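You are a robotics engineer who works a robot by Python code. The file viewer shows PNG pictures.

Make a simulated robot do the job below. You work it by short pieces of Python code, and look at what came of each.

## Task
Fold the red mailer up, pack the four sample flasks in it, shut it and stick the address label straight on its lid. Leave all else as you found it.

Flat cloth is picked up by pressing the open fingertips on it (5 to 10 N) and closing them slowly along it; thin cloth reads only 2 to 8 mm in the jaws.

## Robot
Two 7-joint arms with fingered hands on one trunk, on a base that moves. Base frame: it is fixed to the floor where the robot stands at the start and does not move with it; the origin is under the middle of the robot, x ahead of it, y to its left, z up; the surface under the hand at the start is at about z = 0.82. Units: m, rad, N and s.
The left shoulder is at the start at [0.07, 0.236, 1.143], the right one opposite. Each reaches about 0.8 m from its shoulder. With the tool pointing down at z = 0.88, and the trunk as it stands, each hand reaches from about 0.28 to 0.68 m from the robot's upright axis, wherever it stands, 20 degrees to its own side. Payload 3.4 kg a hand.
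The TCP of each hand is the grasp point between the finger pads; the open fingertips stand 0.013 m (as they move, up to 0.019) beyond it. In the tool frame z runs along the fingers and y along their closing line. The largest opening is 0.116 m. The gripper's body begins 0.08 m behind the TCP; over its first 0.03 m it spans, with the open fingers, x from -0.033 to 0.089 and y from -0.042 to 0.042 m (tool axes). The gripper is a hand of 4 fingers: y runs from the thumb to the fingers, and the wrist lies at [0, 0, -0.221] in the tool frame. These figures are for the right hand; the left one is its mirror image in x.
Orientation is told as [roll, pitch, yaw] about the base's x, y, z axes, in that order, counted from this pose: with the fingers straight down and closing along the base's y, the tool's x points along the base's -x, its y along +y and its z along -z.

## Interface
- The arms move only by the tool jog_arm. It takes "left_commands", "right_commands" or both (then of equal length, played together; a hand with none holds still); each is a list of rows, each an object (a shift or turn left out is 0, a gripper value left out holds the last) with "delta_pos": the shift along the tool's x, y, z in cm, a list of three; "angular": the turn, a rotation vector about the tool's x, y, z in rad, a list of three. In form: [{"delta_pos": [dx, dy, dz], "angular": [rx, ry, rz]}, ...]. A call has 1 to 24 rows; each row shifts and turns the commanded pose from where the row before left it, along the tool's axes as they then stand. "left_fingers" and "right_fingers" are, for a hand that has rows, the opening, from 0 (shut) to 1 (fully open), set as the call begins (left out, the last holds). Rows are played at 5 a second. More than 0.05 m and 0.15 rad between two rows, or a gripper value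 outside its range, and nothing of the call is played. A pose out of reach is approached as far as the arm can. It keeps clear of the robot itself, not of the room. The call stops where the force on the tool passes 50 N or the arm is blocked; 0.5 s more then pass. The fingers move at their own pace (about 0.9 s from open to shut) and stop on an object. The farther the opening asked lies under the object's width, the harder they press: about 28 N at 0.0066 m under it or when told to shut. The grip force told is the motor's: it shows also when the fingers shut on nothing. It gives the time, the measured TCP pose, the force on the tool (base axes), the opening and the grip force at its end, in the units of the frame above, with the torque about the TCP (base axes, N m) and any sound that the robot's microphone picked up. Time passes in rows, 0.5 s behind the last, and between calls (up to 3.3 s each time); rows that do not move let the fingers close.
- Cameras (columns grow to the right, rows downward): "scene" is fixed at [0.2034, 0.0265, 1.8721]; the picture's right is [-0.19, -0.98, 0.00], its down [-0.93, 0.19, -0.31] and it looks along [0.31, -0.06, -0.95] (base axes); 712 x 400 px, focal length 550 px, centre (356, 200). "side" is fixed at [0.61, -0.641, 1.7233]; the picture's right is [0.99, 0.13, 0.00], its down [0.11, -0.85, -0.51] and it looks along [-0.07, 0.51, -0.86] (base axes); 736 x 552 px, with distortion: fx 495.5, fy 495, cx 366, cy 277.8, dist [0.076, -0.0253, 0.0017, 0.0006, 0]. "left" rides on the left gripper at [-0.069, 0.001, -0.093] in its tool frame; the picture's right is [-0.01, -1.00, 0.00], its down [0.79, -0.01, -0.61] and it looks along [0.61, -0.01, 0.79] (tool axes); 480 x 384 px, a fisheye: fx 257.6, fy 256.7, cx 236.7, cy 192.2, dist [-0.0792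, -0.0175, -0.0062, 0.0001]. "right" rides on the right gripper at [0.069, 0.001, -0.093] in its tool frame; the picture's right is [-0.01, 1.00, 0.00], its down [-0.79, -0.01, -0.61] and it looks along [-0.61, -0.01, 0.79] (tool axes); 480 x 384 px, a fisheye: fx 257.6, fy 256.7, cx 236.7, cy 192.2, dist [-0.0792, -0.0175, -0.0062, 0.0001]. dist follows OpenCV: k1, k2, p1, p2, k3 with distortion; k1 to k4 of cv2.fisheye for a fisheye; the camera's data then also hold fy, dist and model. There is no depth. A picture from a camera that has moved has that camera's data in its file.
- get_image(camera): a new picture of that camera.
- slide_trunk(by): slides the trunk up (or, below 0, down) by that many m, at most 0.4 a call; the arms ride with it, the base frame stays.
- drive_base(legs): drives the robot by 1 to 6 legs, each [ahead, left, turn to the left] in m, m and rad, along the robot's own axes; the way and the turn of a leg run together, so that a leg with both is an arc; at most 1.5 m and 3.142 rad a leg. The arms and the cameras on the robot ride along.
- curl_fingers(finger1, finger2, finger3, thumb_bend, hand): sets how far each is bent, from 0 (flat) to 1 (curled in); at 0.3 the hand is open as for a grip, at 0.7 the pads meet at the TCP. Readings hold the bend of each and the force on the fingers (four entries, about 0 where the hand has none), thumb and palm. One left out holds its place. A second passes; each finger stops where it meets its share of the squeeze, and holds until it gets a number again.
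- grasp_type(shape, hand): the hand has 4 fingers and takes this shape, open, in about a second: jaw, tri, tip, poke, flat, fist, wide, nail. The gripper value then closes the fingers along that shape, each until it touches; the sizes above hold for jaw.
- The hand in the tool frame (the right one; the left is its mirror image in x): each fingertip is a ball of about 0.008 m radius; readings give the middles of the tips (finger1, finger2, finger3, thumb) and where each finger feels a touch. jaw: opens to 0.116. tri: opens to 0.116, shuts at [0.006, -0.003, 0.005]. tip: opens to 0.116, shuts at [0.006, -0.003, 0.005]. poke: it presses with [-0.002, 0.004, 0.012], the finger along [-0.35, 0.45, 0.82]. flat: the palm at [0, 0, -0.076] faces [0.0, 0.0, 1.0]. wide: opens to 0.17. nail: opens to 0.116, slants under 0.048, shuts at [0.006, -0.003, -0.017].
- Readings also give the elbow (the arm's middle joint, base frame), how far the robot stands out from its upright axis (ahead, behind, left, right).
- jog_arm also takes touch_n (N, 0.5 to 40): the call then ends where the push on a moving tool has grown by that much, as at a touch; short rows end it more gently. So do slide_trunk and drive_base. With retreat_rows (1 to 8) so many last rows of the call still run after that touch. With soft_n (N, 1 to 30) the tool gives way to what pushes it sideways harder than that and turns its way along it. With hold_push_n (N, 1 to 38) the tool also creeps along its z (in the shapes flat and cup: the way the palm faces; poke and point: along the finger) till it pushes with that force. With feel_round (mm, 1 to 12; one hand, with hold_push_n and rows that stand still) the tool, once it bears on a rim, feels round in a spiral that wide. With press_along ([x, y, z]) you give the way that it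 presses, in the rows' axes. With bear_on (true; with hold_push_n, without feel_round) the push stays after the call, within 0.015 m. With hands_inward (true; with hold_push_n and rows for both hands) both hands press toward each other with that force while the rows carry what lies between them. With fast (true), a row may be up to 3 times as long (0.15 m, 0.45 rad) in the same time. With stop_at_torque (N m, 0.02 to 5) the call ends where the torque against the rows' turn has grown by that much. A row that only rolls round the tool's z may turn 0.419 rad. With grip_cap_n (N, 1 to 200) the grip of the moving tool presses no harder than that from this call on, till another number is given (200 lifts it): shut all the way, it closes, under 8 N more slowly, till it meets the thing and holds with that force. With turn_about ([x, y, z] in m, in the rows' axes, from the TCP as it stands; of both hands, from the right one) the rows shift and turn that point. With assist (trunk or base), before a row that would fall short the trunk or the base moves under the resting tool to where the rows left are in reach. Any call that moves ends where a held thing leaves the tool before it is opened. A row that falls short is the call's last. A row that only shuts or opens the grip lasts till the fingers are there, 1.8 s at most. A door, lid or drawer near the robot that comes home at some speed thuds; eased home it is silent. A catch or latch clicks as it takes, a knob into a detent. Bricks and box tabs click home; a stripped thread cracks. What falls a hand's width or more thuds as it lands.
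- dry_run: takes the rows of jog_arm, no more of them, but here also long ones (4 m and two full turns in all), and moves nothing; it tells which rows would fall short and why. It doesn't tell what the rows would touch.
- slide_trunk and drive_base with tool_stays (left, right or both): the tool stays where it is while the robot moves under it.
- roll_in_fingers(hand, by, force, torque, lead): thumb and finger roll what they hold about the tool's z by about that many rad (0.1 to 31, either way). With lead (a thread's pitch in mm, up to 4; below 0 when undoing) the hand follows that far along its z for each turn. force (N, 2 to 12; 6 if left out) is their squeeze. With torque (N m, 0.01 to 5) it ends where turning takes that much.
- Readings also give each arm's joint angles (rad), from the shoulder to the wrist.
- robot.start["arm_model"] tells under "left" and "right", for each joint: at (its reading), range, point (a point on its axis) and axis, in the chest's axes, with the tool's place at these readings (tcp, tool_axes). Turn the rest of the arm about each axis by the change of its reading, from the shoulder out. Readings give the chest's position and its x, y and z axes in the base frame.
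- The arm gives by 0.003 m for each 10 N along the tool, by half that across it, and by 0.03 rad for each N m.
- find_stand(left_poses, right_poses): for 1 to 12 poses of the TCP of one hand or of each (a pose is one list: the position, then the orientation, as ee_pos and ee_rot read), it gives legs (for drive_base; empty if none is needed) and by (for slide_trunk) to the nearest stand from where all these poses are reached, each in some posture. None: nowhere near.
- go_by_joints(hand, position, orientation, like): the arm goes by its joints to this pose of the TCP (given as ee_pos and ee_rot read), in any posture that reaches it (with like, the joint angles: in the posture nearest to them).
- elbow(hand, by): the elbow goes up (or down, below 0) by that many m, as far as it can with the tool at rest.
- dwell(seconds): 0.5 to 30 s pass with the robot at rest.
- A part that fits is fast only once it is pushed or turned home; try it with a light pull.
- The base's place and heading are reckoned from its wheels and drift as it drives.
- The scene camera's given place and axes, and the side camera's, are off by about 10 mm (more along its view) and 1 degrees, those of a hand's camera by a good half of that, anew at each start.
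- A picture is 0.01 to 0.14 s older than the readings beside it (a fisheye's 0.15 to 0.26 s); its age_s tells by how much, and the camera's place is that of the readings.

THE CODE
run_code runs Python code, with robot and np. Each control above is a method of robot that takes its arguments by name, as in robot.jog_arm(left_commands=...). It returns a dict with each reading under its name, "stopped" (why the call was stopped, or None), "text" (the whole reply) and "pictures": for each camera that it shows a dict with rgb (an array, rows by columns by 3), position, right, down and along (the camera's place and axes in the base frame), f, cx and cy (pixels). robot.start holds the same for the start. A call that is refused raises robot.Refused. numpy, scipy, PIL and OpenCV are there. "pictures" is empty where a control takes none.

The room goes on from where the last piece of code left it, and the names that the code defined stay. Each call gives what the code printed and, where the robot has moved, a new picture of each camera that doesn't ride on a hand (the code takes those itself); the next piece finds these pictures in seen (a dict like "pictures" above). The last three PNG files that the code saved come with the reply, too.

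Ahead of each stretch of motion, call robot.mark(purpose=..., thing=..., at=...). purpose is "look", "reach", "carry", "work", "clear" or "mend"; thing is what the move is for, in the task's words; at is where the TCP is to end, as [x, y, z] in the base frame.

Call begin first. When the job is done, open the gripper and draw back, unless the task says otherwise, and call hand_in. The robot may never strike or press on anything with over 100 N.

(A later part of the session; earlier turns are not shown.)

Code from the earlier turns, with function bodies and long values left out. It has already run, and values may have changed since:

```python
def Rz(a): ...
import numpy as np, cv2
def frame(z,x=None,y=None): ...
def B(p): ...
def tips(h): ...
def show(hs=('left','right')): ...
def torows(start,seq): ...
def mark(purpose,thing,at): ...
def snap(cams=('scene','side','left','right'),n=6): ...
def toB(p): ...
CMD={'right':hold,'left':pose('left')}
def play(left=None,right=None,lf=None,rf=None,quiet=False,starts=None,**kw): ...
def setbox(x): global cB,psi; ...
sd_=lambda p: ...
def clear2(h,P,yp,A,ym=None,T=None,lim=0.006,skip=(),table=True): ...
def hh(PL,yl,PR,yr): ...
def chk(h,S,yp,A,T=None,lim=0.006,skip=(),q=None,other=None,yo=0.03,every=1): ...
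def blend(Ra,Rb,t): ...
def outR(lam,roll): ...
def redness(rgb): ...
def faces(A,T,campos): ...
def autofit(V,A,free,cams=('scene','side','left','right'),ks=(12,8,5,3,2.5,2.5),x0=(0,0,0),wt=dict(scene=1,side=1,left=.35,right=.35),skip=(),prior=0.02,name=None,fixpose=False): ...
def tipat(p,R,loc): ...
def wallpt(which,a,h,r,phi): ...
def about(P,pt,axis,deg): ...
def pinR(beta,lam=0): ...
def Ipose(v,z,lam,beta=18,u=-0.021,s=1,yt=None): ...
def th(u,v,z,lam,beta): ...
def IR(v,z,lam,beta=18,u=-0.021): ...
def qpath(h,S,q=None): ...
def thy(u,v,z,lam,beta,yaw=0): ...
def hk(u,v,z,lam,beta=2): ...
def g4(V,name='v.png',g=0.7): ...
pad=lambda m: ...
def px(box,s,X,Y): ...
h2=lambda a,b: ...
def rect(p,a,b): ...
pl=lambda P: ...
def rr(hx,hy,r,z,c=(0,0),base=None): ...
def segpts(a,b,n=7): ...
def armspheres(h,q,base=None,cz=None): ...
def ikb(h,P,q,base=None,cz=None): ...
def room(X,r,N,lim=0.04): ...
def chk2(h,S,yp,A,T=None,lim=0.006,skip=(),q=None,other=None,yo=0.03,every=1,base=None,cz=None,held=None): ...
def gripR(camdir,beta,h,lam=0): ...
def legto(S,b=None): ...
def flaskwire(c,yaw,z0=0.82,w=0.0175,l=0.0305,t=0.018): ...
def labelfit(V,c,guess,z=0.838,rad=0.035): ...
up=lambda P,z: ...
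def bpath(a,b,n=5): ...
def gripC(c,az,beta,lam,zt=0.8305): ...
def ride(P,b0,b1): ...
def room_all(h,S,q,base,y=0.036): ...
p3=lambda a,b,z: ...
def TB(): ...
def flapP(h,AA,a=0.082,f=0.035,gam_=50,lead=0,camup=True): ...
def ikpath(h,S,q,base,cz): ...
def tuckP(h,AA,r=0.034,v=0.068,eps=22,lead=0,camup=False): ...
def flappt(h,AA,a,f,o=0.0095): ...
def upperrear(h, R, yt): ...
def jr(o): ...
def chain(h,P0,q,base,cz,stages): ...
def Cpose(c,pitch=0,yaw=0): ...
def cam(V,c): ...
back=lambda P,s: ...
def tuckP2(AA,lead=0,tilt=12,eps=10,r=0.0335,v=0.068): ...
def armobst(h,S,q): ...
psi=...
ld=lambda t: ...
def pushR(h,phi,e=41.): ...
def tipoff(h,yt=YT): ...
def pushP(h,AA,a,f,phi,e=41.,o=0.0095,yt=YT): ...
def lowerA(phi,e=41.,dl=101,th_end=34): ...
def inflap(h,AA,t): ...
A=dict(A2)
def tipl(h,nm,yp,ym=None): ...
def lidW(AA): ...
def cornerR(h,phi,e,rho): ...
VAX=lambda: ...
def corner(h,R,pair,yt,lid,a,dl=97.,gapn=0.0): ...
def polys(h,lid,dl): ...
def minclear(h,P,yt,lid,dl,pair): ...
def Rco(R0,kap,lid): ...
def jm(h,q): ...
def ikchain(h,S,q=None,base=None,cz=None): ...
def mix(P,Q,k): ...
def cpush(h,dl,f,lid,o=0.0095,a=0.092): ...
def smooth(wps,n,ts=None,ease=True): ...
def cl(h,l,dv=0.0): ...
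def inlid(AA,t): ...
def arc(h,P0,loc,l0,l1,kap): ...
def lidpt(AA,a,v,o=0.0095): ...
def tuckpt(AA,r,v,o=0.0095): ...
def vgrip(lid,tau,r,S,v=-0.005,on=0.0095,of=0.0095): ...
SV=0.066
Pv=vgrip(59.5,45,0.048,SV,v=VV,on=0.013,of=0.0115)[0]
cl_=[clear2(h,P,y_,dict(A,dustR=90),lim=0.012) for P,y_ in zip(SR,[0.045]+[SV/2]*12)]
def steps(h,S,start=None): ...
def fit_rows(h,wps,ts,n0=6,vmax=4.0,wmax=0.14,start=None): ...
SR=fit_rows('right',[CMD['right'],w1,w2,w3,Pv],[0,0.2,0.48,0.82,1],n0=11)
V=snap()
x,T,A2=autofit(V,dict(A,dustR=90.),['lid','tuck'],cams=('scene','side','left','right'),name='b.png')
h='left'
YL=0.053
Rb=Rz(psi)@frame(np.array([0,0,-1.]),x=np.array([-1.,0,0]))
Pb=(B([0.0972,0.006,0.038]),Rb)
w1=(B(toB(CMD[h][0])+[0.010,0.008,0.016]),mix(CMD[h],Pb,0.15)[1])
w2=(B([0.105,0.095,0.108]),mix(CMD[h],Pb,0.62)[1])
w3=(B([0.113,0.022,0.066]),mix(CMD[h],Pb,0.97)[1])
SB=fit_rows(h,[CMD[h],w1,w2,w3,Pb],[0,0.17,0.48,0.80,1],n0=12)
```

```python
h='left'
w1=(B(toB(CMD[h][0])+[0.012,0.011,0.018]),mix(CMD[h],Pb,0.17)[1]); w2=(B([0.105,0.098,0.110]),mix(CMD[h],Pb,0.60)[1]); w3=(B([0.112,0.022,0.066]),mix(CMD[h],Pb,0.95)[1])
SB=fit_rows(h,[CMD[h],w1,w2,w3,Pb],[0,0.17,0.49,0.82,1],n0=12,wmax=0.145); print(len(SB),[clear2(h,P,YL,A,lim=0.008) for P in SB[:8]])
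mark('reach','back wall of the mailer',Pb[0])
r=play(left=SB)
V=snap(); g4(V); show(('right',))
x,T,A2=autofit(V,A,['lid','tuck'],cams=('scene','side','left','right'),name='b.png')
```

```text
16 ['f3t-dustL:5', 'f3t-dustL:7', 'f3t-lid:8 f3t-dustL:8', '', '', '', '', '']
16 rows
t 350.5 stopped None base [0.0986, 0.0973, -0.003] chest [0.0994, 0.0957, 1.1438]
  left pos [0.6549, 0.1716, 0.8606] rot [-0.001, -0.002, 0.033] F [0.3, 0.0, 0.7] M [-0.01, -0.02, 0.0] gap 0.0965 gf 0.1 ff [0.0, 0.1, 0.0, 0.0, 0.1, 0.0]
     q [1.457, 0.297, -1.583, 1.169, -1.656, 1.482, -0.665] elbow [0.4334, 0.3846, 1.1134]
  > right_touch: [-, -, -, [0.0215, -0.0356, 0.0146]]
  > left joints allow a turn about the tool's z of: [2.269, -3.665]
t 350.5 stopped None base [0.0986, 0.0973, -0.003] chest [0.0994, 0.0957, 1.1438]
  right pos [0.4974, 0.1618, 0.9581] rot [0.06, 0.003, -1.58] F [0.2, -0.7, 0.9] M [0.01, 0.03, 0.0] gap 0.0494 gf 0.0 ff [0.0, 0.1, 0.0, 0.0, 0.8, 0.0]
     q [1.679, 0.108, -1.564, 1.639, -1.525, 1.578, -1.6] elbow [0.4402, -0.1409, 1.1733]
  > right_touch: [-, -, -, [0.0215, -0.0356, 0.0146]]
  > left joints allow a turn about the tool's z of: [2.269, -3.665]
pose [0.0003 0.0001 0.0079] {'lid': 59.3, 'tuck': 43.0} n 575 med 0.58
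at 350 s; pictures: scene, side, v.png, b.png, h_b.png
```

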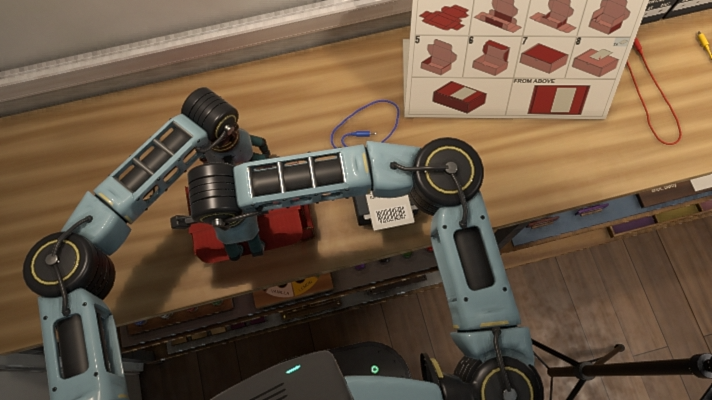

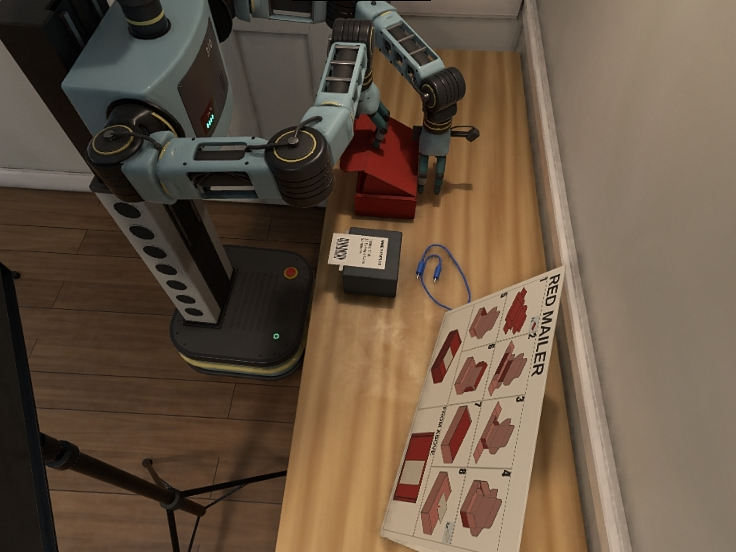

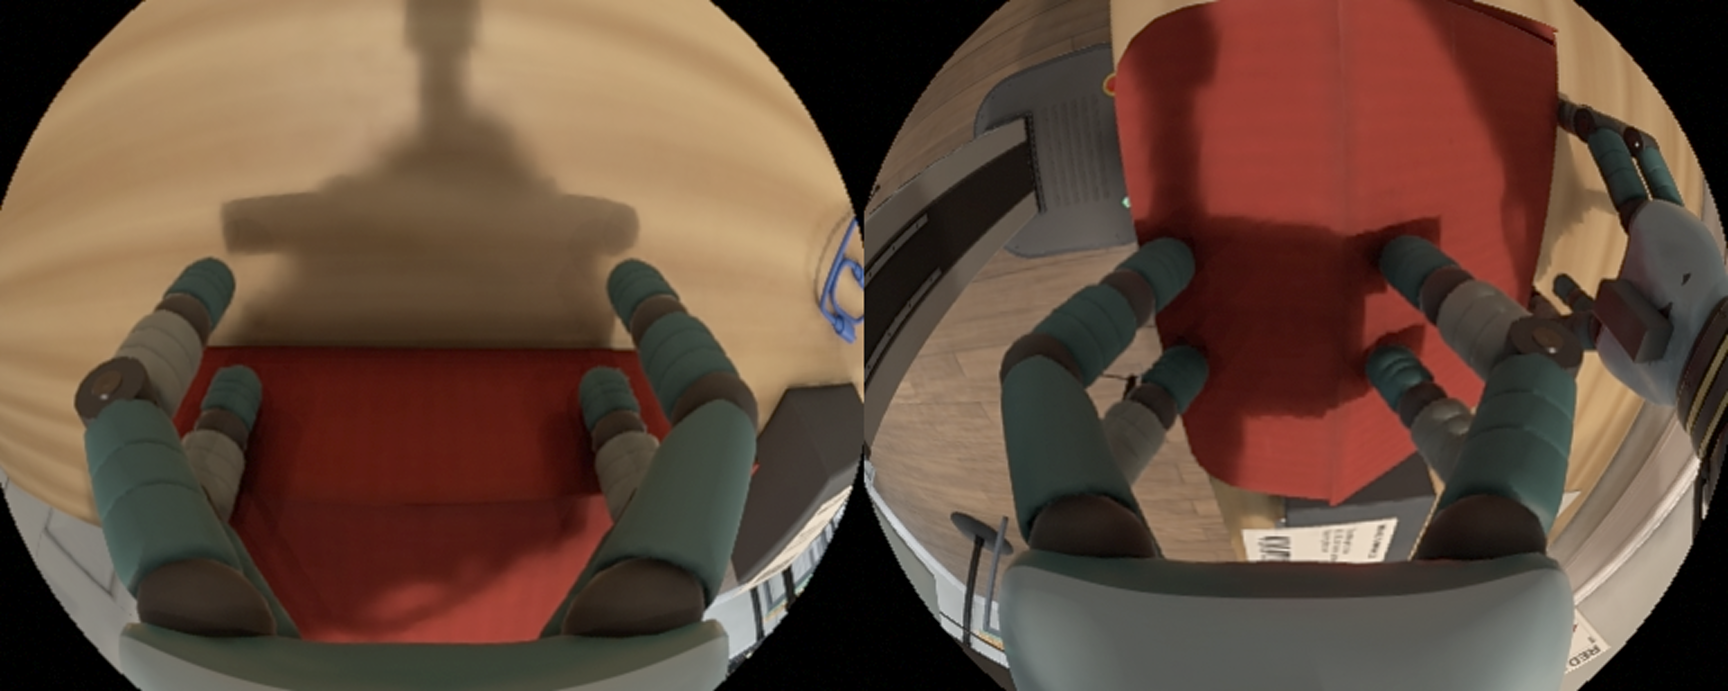

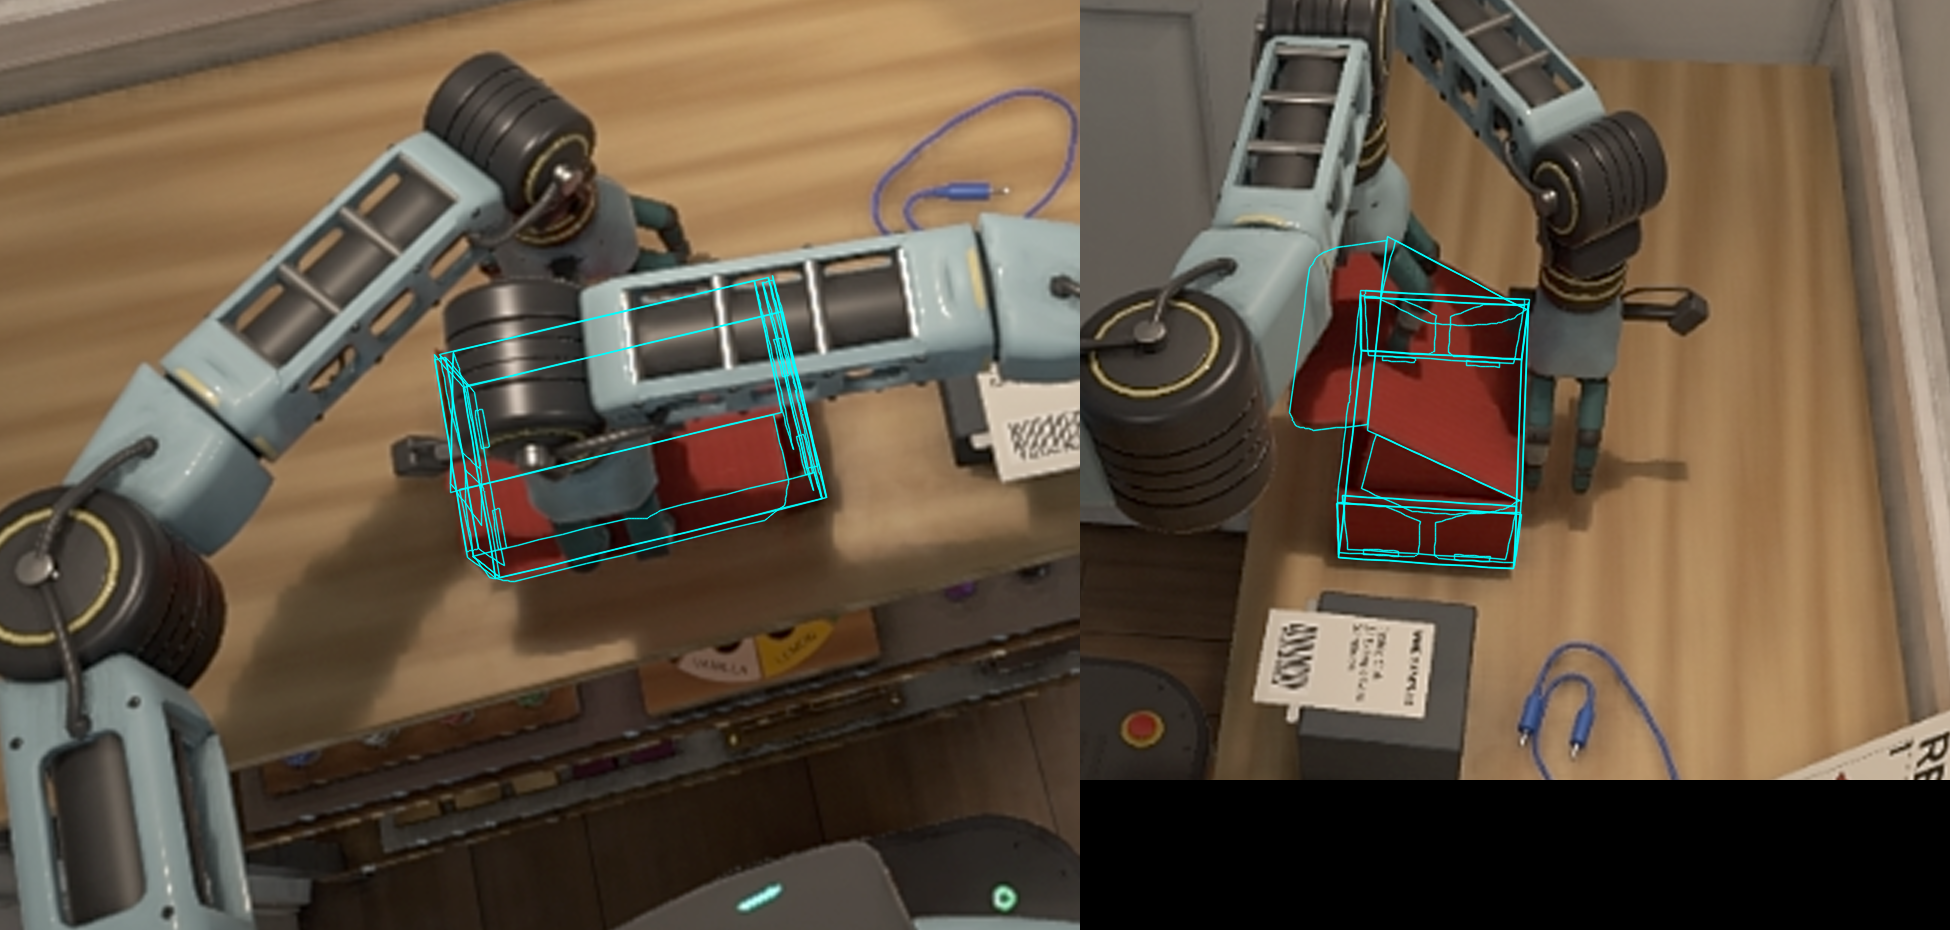

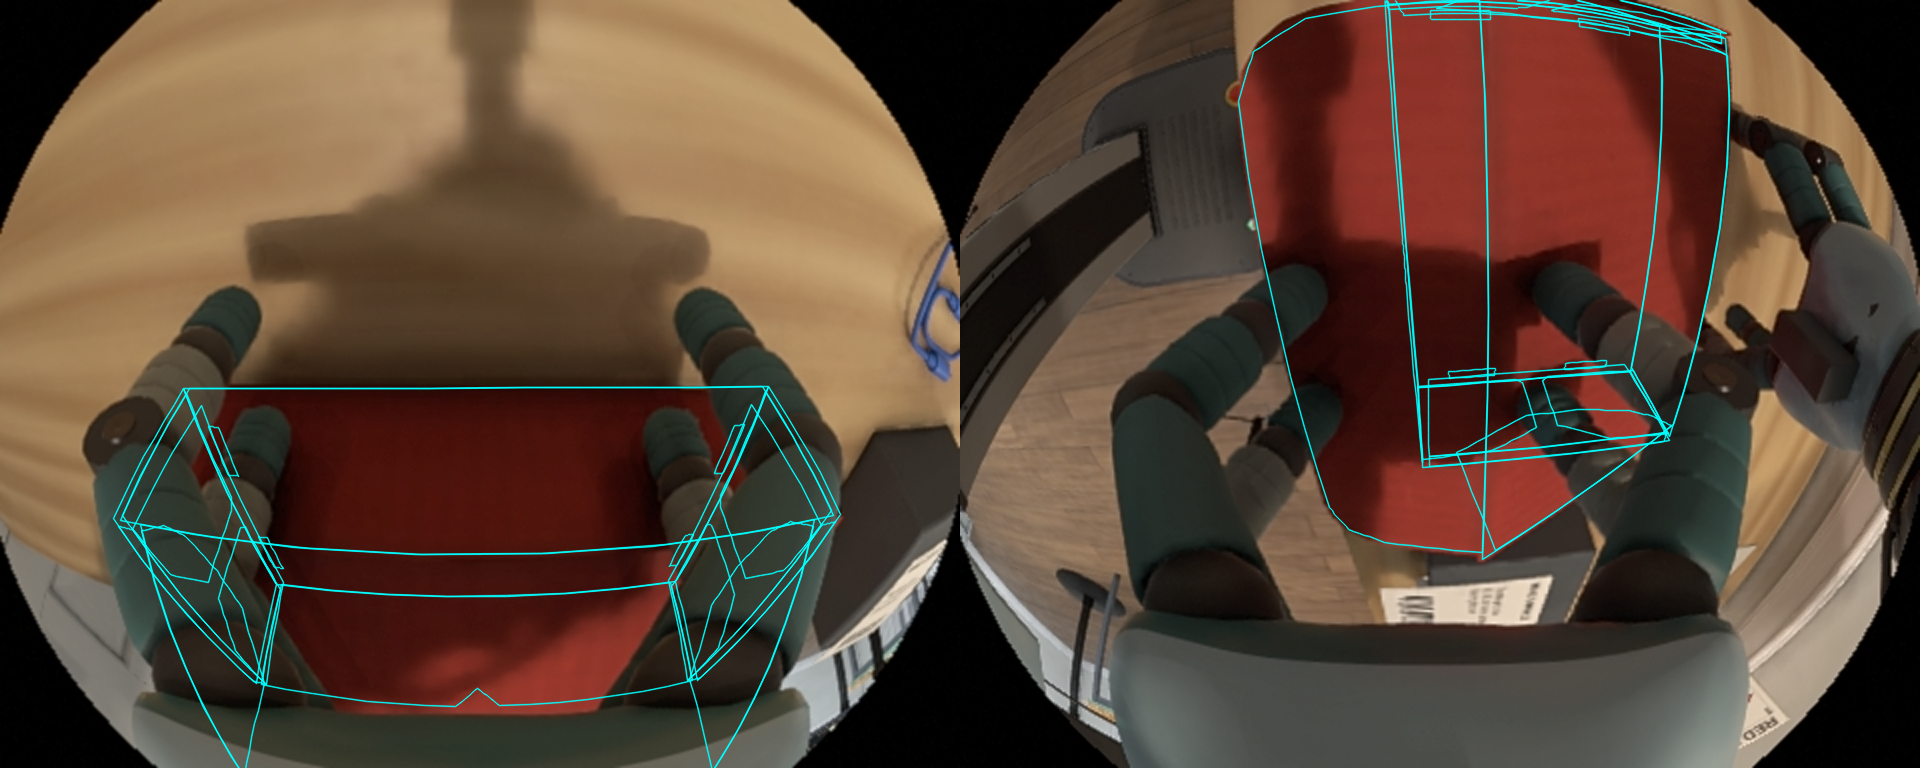

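```python
setbox(x*np.r_[1,1,0.5,1,1]); VV=0.001
def vg(lid,tau,r_,du=0.0):
    P=vgrip(lid,tau,r_,SV,v=VV)[0]; return (P[0]+Rz(psi)@[du,0,0],P[1])
TS=[(49,0.0485,0),(57,0.047,0.0005),(66,0.045,0.001),(75,0.043,0.0015),(84,0.041,0.002),(92,0.039,0.0025),(99,0.0375,0.003),(105,0.036,0.003),(109,0.035,0.003)]
ST=[vg(58.8,*t) for t in TS]; print(steps('right',ST))
chk2('right',ST,SV/2,[dict(A,lid=58.8,tuck=t[0]) for t in TS],lim=0.006,other=[CMD['left']],yo=0.056,every=2)
mark('work','tuck flap of the mailer lid',ST[-1][0])
r=play(right=ST[:5])
V=snap(); g4(V); show(('left',))
x,T,A2=autofit(V,dict(A,lid=59.,tuck=83.),['lid','tuck'],cams=('scene','side','left','right'),name='b.png')
```

```text
box [0.5584 0.1622 0.823 ] 0.034
(np.float64(0.66), np.float64(0.076))
0 [0.497 0.161 0.955] e0 j [ 1.67 -1.57  1.56 -1.61] el [ 0.44 -0.14  1.17] | f1t-lid:-0 f2t-lid:-0 f3t-tuck:-0 tht-tuck:-0 |   | block/f1p:58
2 [0.503 0.161 0.947] e0 j [ 1.76 -1.7   1.51 -1.52] el [ 0.44 -0.14  1.18] | f1t-lid:1 f2t-lid:1 f3t-tuck:-1 tht-tuck:-1 |   | block/f1d:57
4 [0.513 0.162 0.94 ] e0 j [ 1.77 -1.76  1.49 -1.5 ] el [ 0.44 -0.14  1.18] | f1t-lid:1 f2t-lid:1 f3t-tuck:-2 tht-tuck:-2 |   | block/f1d:48
6 [0.524 0.162 0.935] e0 j [ 1.71 -1.74  1.47 -1.56] el [ 0.44 -0.14  1.17] | f1t-lid:2 f2t-lid:2 f3t-tuck:-3 tht-tuck:-3 |   | block/f1d:36
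8 [0.531 0.162 0.932] e0 j [ 1.64 -1.7   1.48 -1.62] el [ 0.44 -0.14  1.17] | f1t-lid:2 f2t-lid:2 f3d-tuck:5 f3t-tuck:-3 thd-tuck:5 tht-tuck:-3 |   | block/f1p:25
5 rows
t 352.0 stopped None base [0.0986, 0.0973, -0.003] chest [0.0997, 0.0968, 1.1427]
  right pos [0.5114, 0.1624, 0.939] rot [0.304, -0.004, -1.538] F [-3.1, -0.4, 3.4] M [0.04, 0.05, 0.0] gap 0.0518 gf 0.1 ff [0.4, 0.5, 1.5, 0.0, 2.1, 0.0]
     q [1.71, 0.117, -1.662, 1.787, -1.758, 1.494, -1.487] elbow [0.4388, -0.1407, 1.1784]
  > left_touch: [-, [0.0272, 0.0562, -0.0181], [0.027, -0.0558, -0.0173], -]
  > right_touch: [[0.0191, 0.0286, 0.0103], [-0.0189, 0.0271, 0.0098], [-0.0196, -0.0312, 0.01], [0.0194, -0.0309, 0.0095]]
  > right joints allow a turn about the tool's z of: [4.712, -1.396]
t 352.0 stopped None base [0.0986, 0.0973, -0.003] chest [0.0997, 0.0968, 1.1427]
  left pos [0.6549, 0.1717, 0.8607] rot [-0.002, -0.002, 0.031] F [3.1, 0.7, -0.2] M [0.0, 0.04, -0.07] gap 0.0965 gf 0.0 ff [0.0, 1.7, 0.9, 0.0, 0.1, 0.0]
     q [1.457, 0.295, -1.583, 1.164, -1.656, 1.484, -0.67] elbow [0.4331, 0.3835, 1.1146]
  > left_touch: [-, [0.0272, 0.0562, -0.0181], [0.027, -0.0558, -0.0173], -]
  > right_touch: [[0.0191, 0.0286, 0.0103], [-0.0189, 0.0271, 0.0098], [-0.0196, -0.0312, 0.01], [0.0194, -0.0309, 0.0095]]
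  > right joints allow a turn about the tool's z of: [4.712, -1.396]
pose [ 0.0019  0.0004 -0.0001] {'lid': 58.0, 'tuck': 78.2} n 686 med 0.48
at 352 s; pictures: scene, side, v.png, b.png, h_b.png
```

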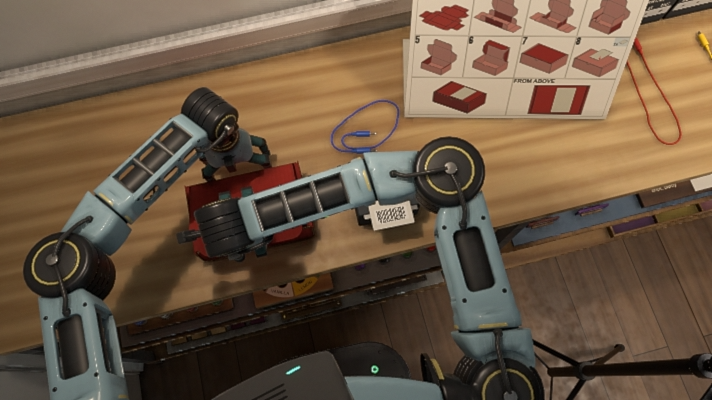

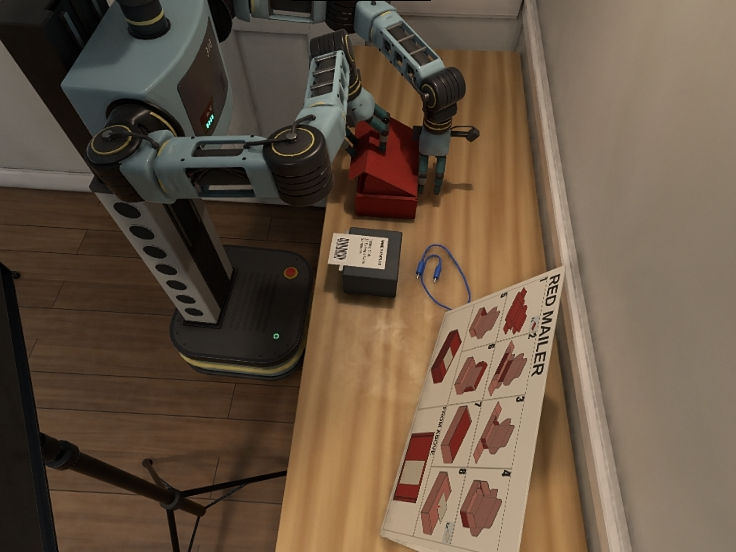

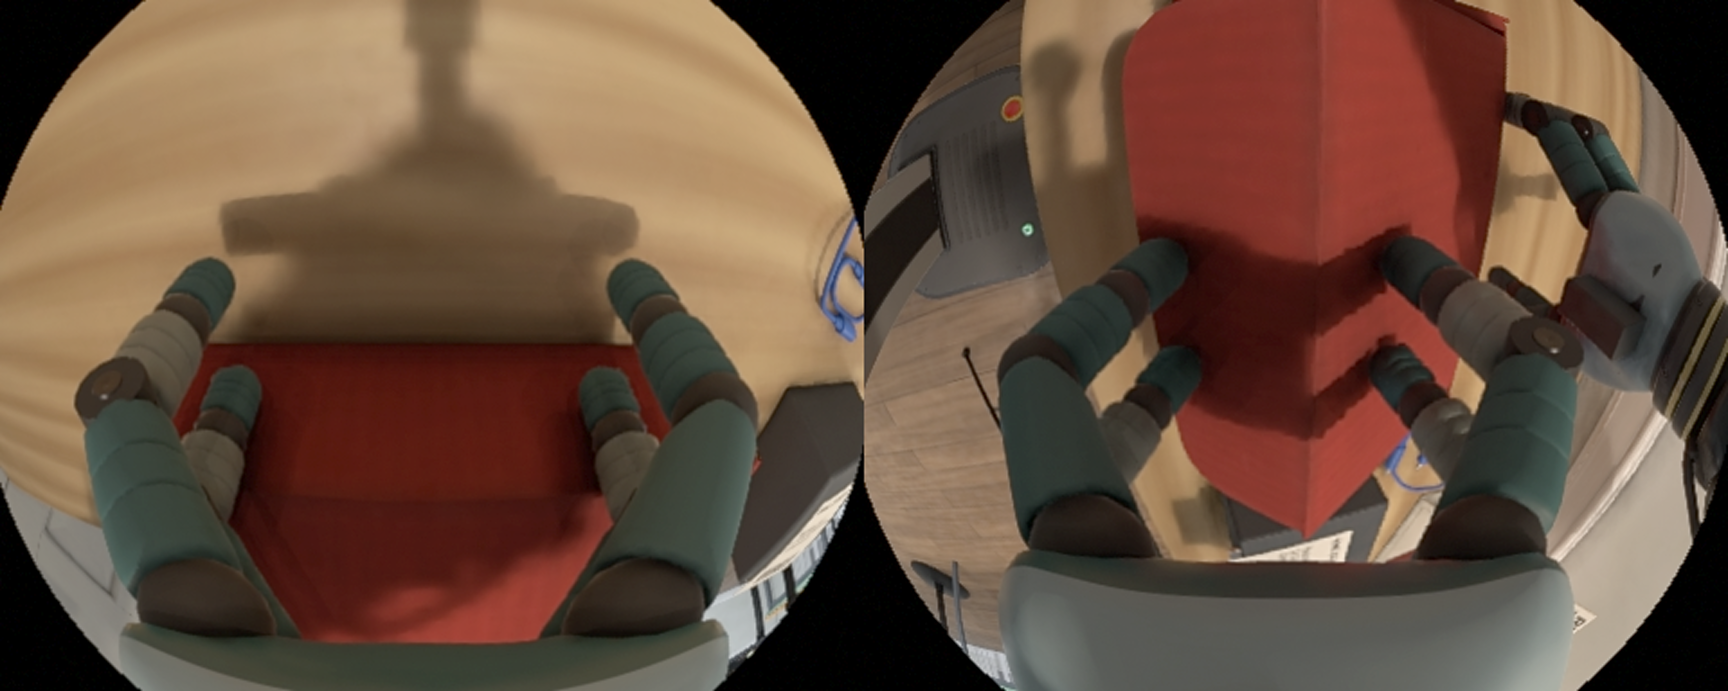

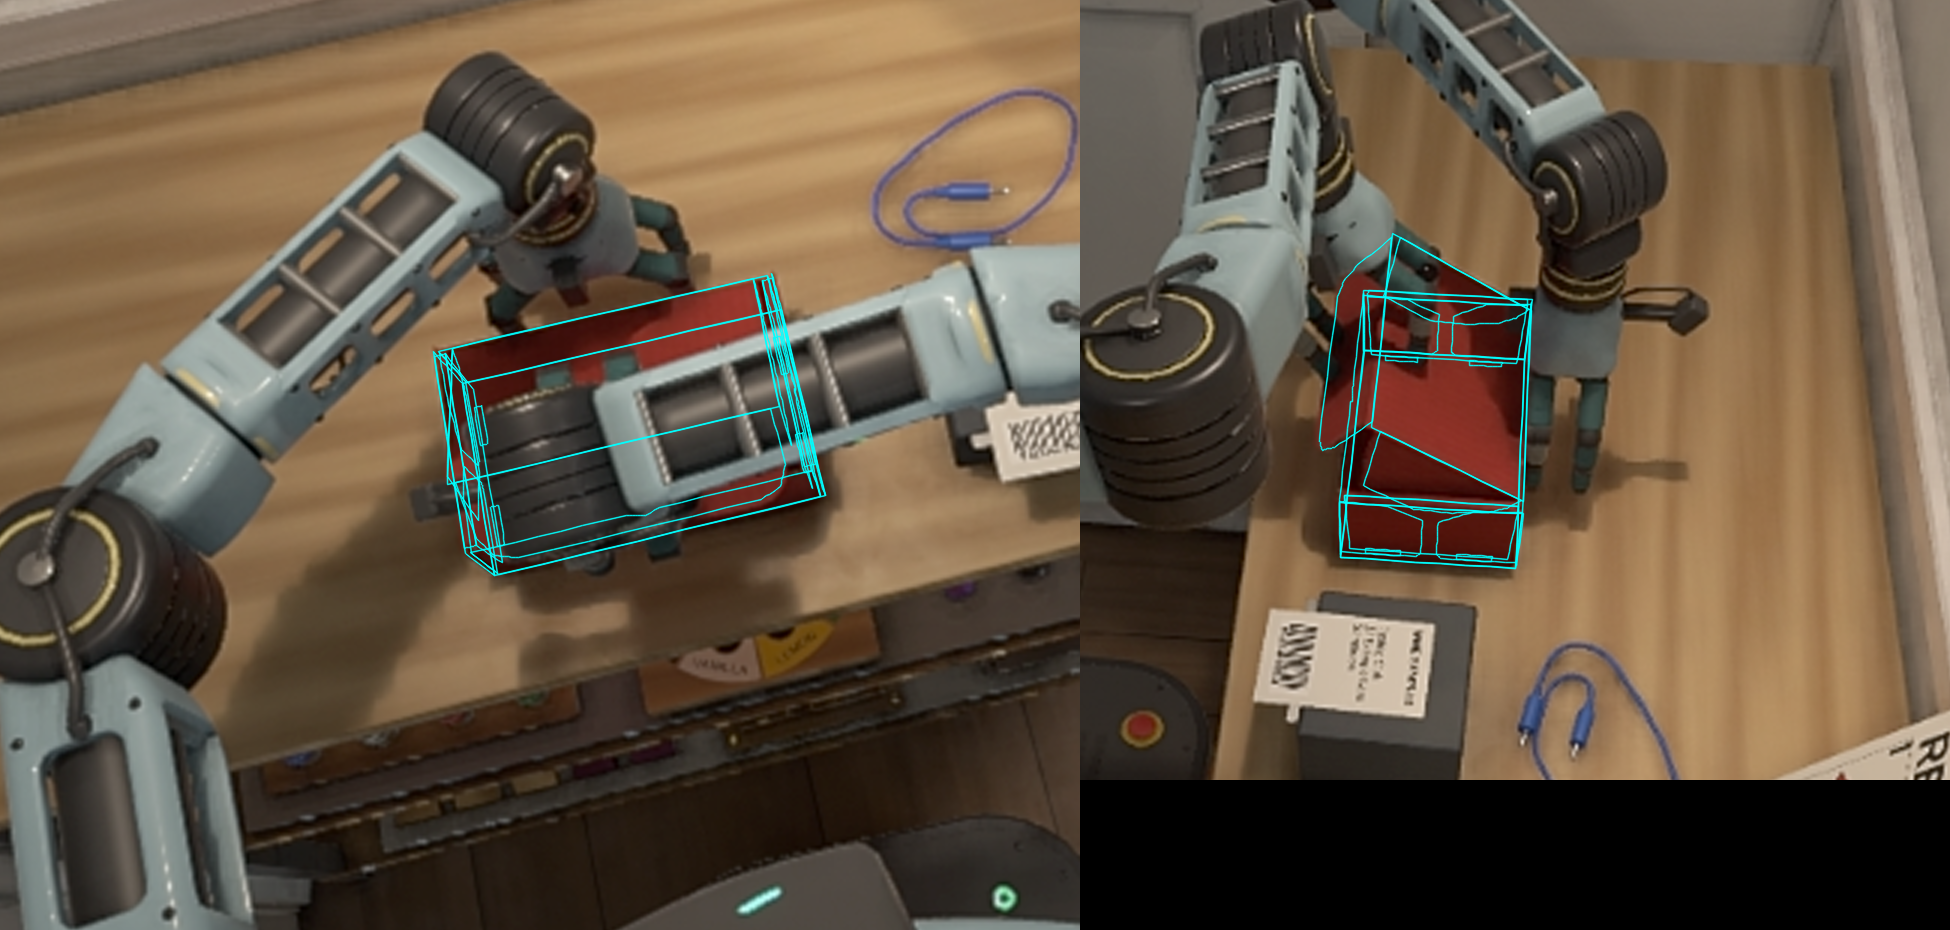

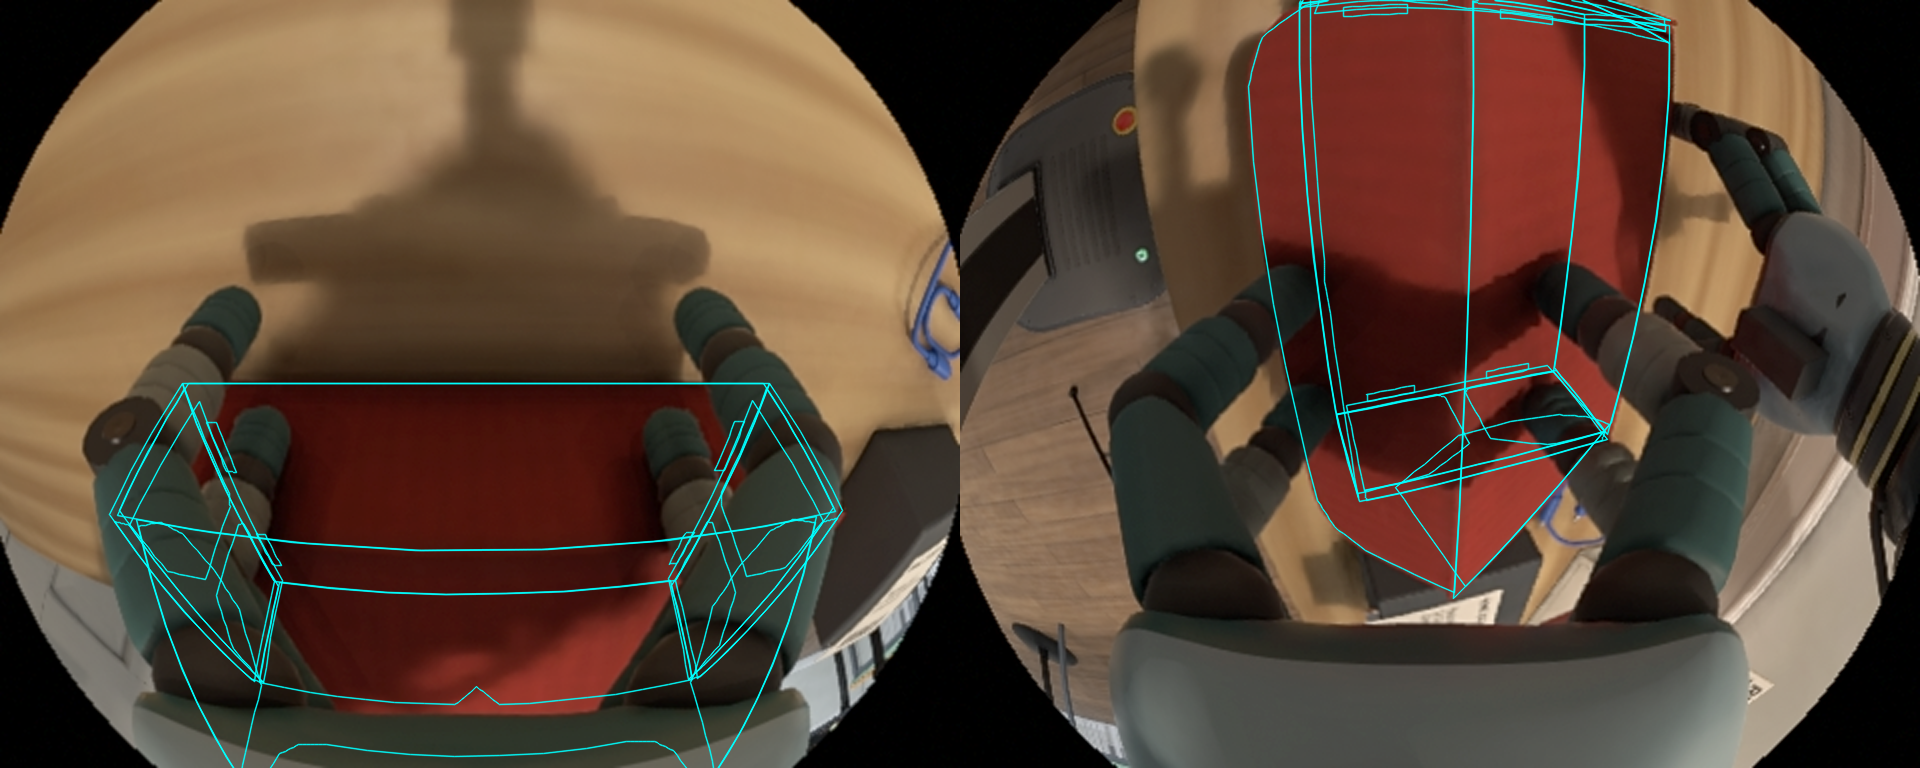

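```python
TS=[(91,0.0395,0.0025),(98,0.038,0.003),(104,0.0365,0.0035),(109,0.0355,0.004),(112.5,0.035,0.004)]
ST=[vg(58.8,*t) for t in TS]; print(steps('right',ST),hh(CMD['left'],0.056,ST[-1],SV/2))
r=play(right=ST)
V=snap(); g4(V); show(('left',))
x,T,A2=autofit(V,dict(A,lid=58.5,tuck=106.),['lid'],cams=('scene','side','left','right'),x0=np.array([0.002,0,0]),name='b.png')
```

```text
(np.float64(0.56), np.float64(0.027)) block/f1p:22
5 rows
t 353.7 stopped None base [0.0986, 0.0973, -0.003] chest [0.0996, 0.0966, 1.1427]
  right pos [0.5305, 0.163, 0.9315] rot [0.229, 0.002, -1.533] F [-5.0, 0.1, 6.4] M [0.0, -0.15, -0.04] gap 0.0504 gf 0.1 ff [2.9, 3.0, 2.4, 0.0, 2.2, 0.0]
     q [1.676, 0.11, -1.655, 1.662, -1.705, 1.475, -1.611] elbow [0.4436, -0.143, 1.1678]
  > left_touch: [-, [0.0267, 0.0561, -0.0185], [0.0272, -0.056, -0.0189], -]
  > right_touch: [[0.019, 0.0281, 0.0089], [-0.0187, 0.0282, 0.0085], [-0.0189, -0.0281, 0.0083], [0.0193, -0.0274, 0.0062]]
  > right joints allow a turn about the tool's z of: [4.887, -1.396]
t 353.7 stopped None base [0.0986, 0.0973, -0.003] chest [0.0996, 0.0966, 1.1427]
  left pos [0.655, 0.1716, 0.8605] rot [-0.003, -0.002, 0.031] F [3.8, 0.7, -0.4] M [-0.05, 0.03, -0.03] gap 0.0951 gf 0.1 ff [0.1, 2.2, 1.5, 0.0, 0.0, 0.1]
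     q [1.456, 0.295, -1.583, 1.162, -1.656, 1.482, -0.672] elbow [0.4331, 0.3861, 1.112]
  > left_touch: [-, [0.0267, 0.0561, -0.0185], [0.0272, -0.056, -0.0189], -]
  > right_touch: [[0.019, 0.0281, 0.0089], [-0.0187, 0.0282, 0.0085], [-0.0189, -0.0281, 0.0083], [0.0193, -0.0274, 0.0062]]
  > right joints allow a turn about the tool's z of: [4.887, -1.396]
pose [ 0.002   0.0003 -0.0018] {'lid': 56.4} n 743 med 0.66
at 354 s; pictures: scene, side, v.png, b.png, h_b.png
```

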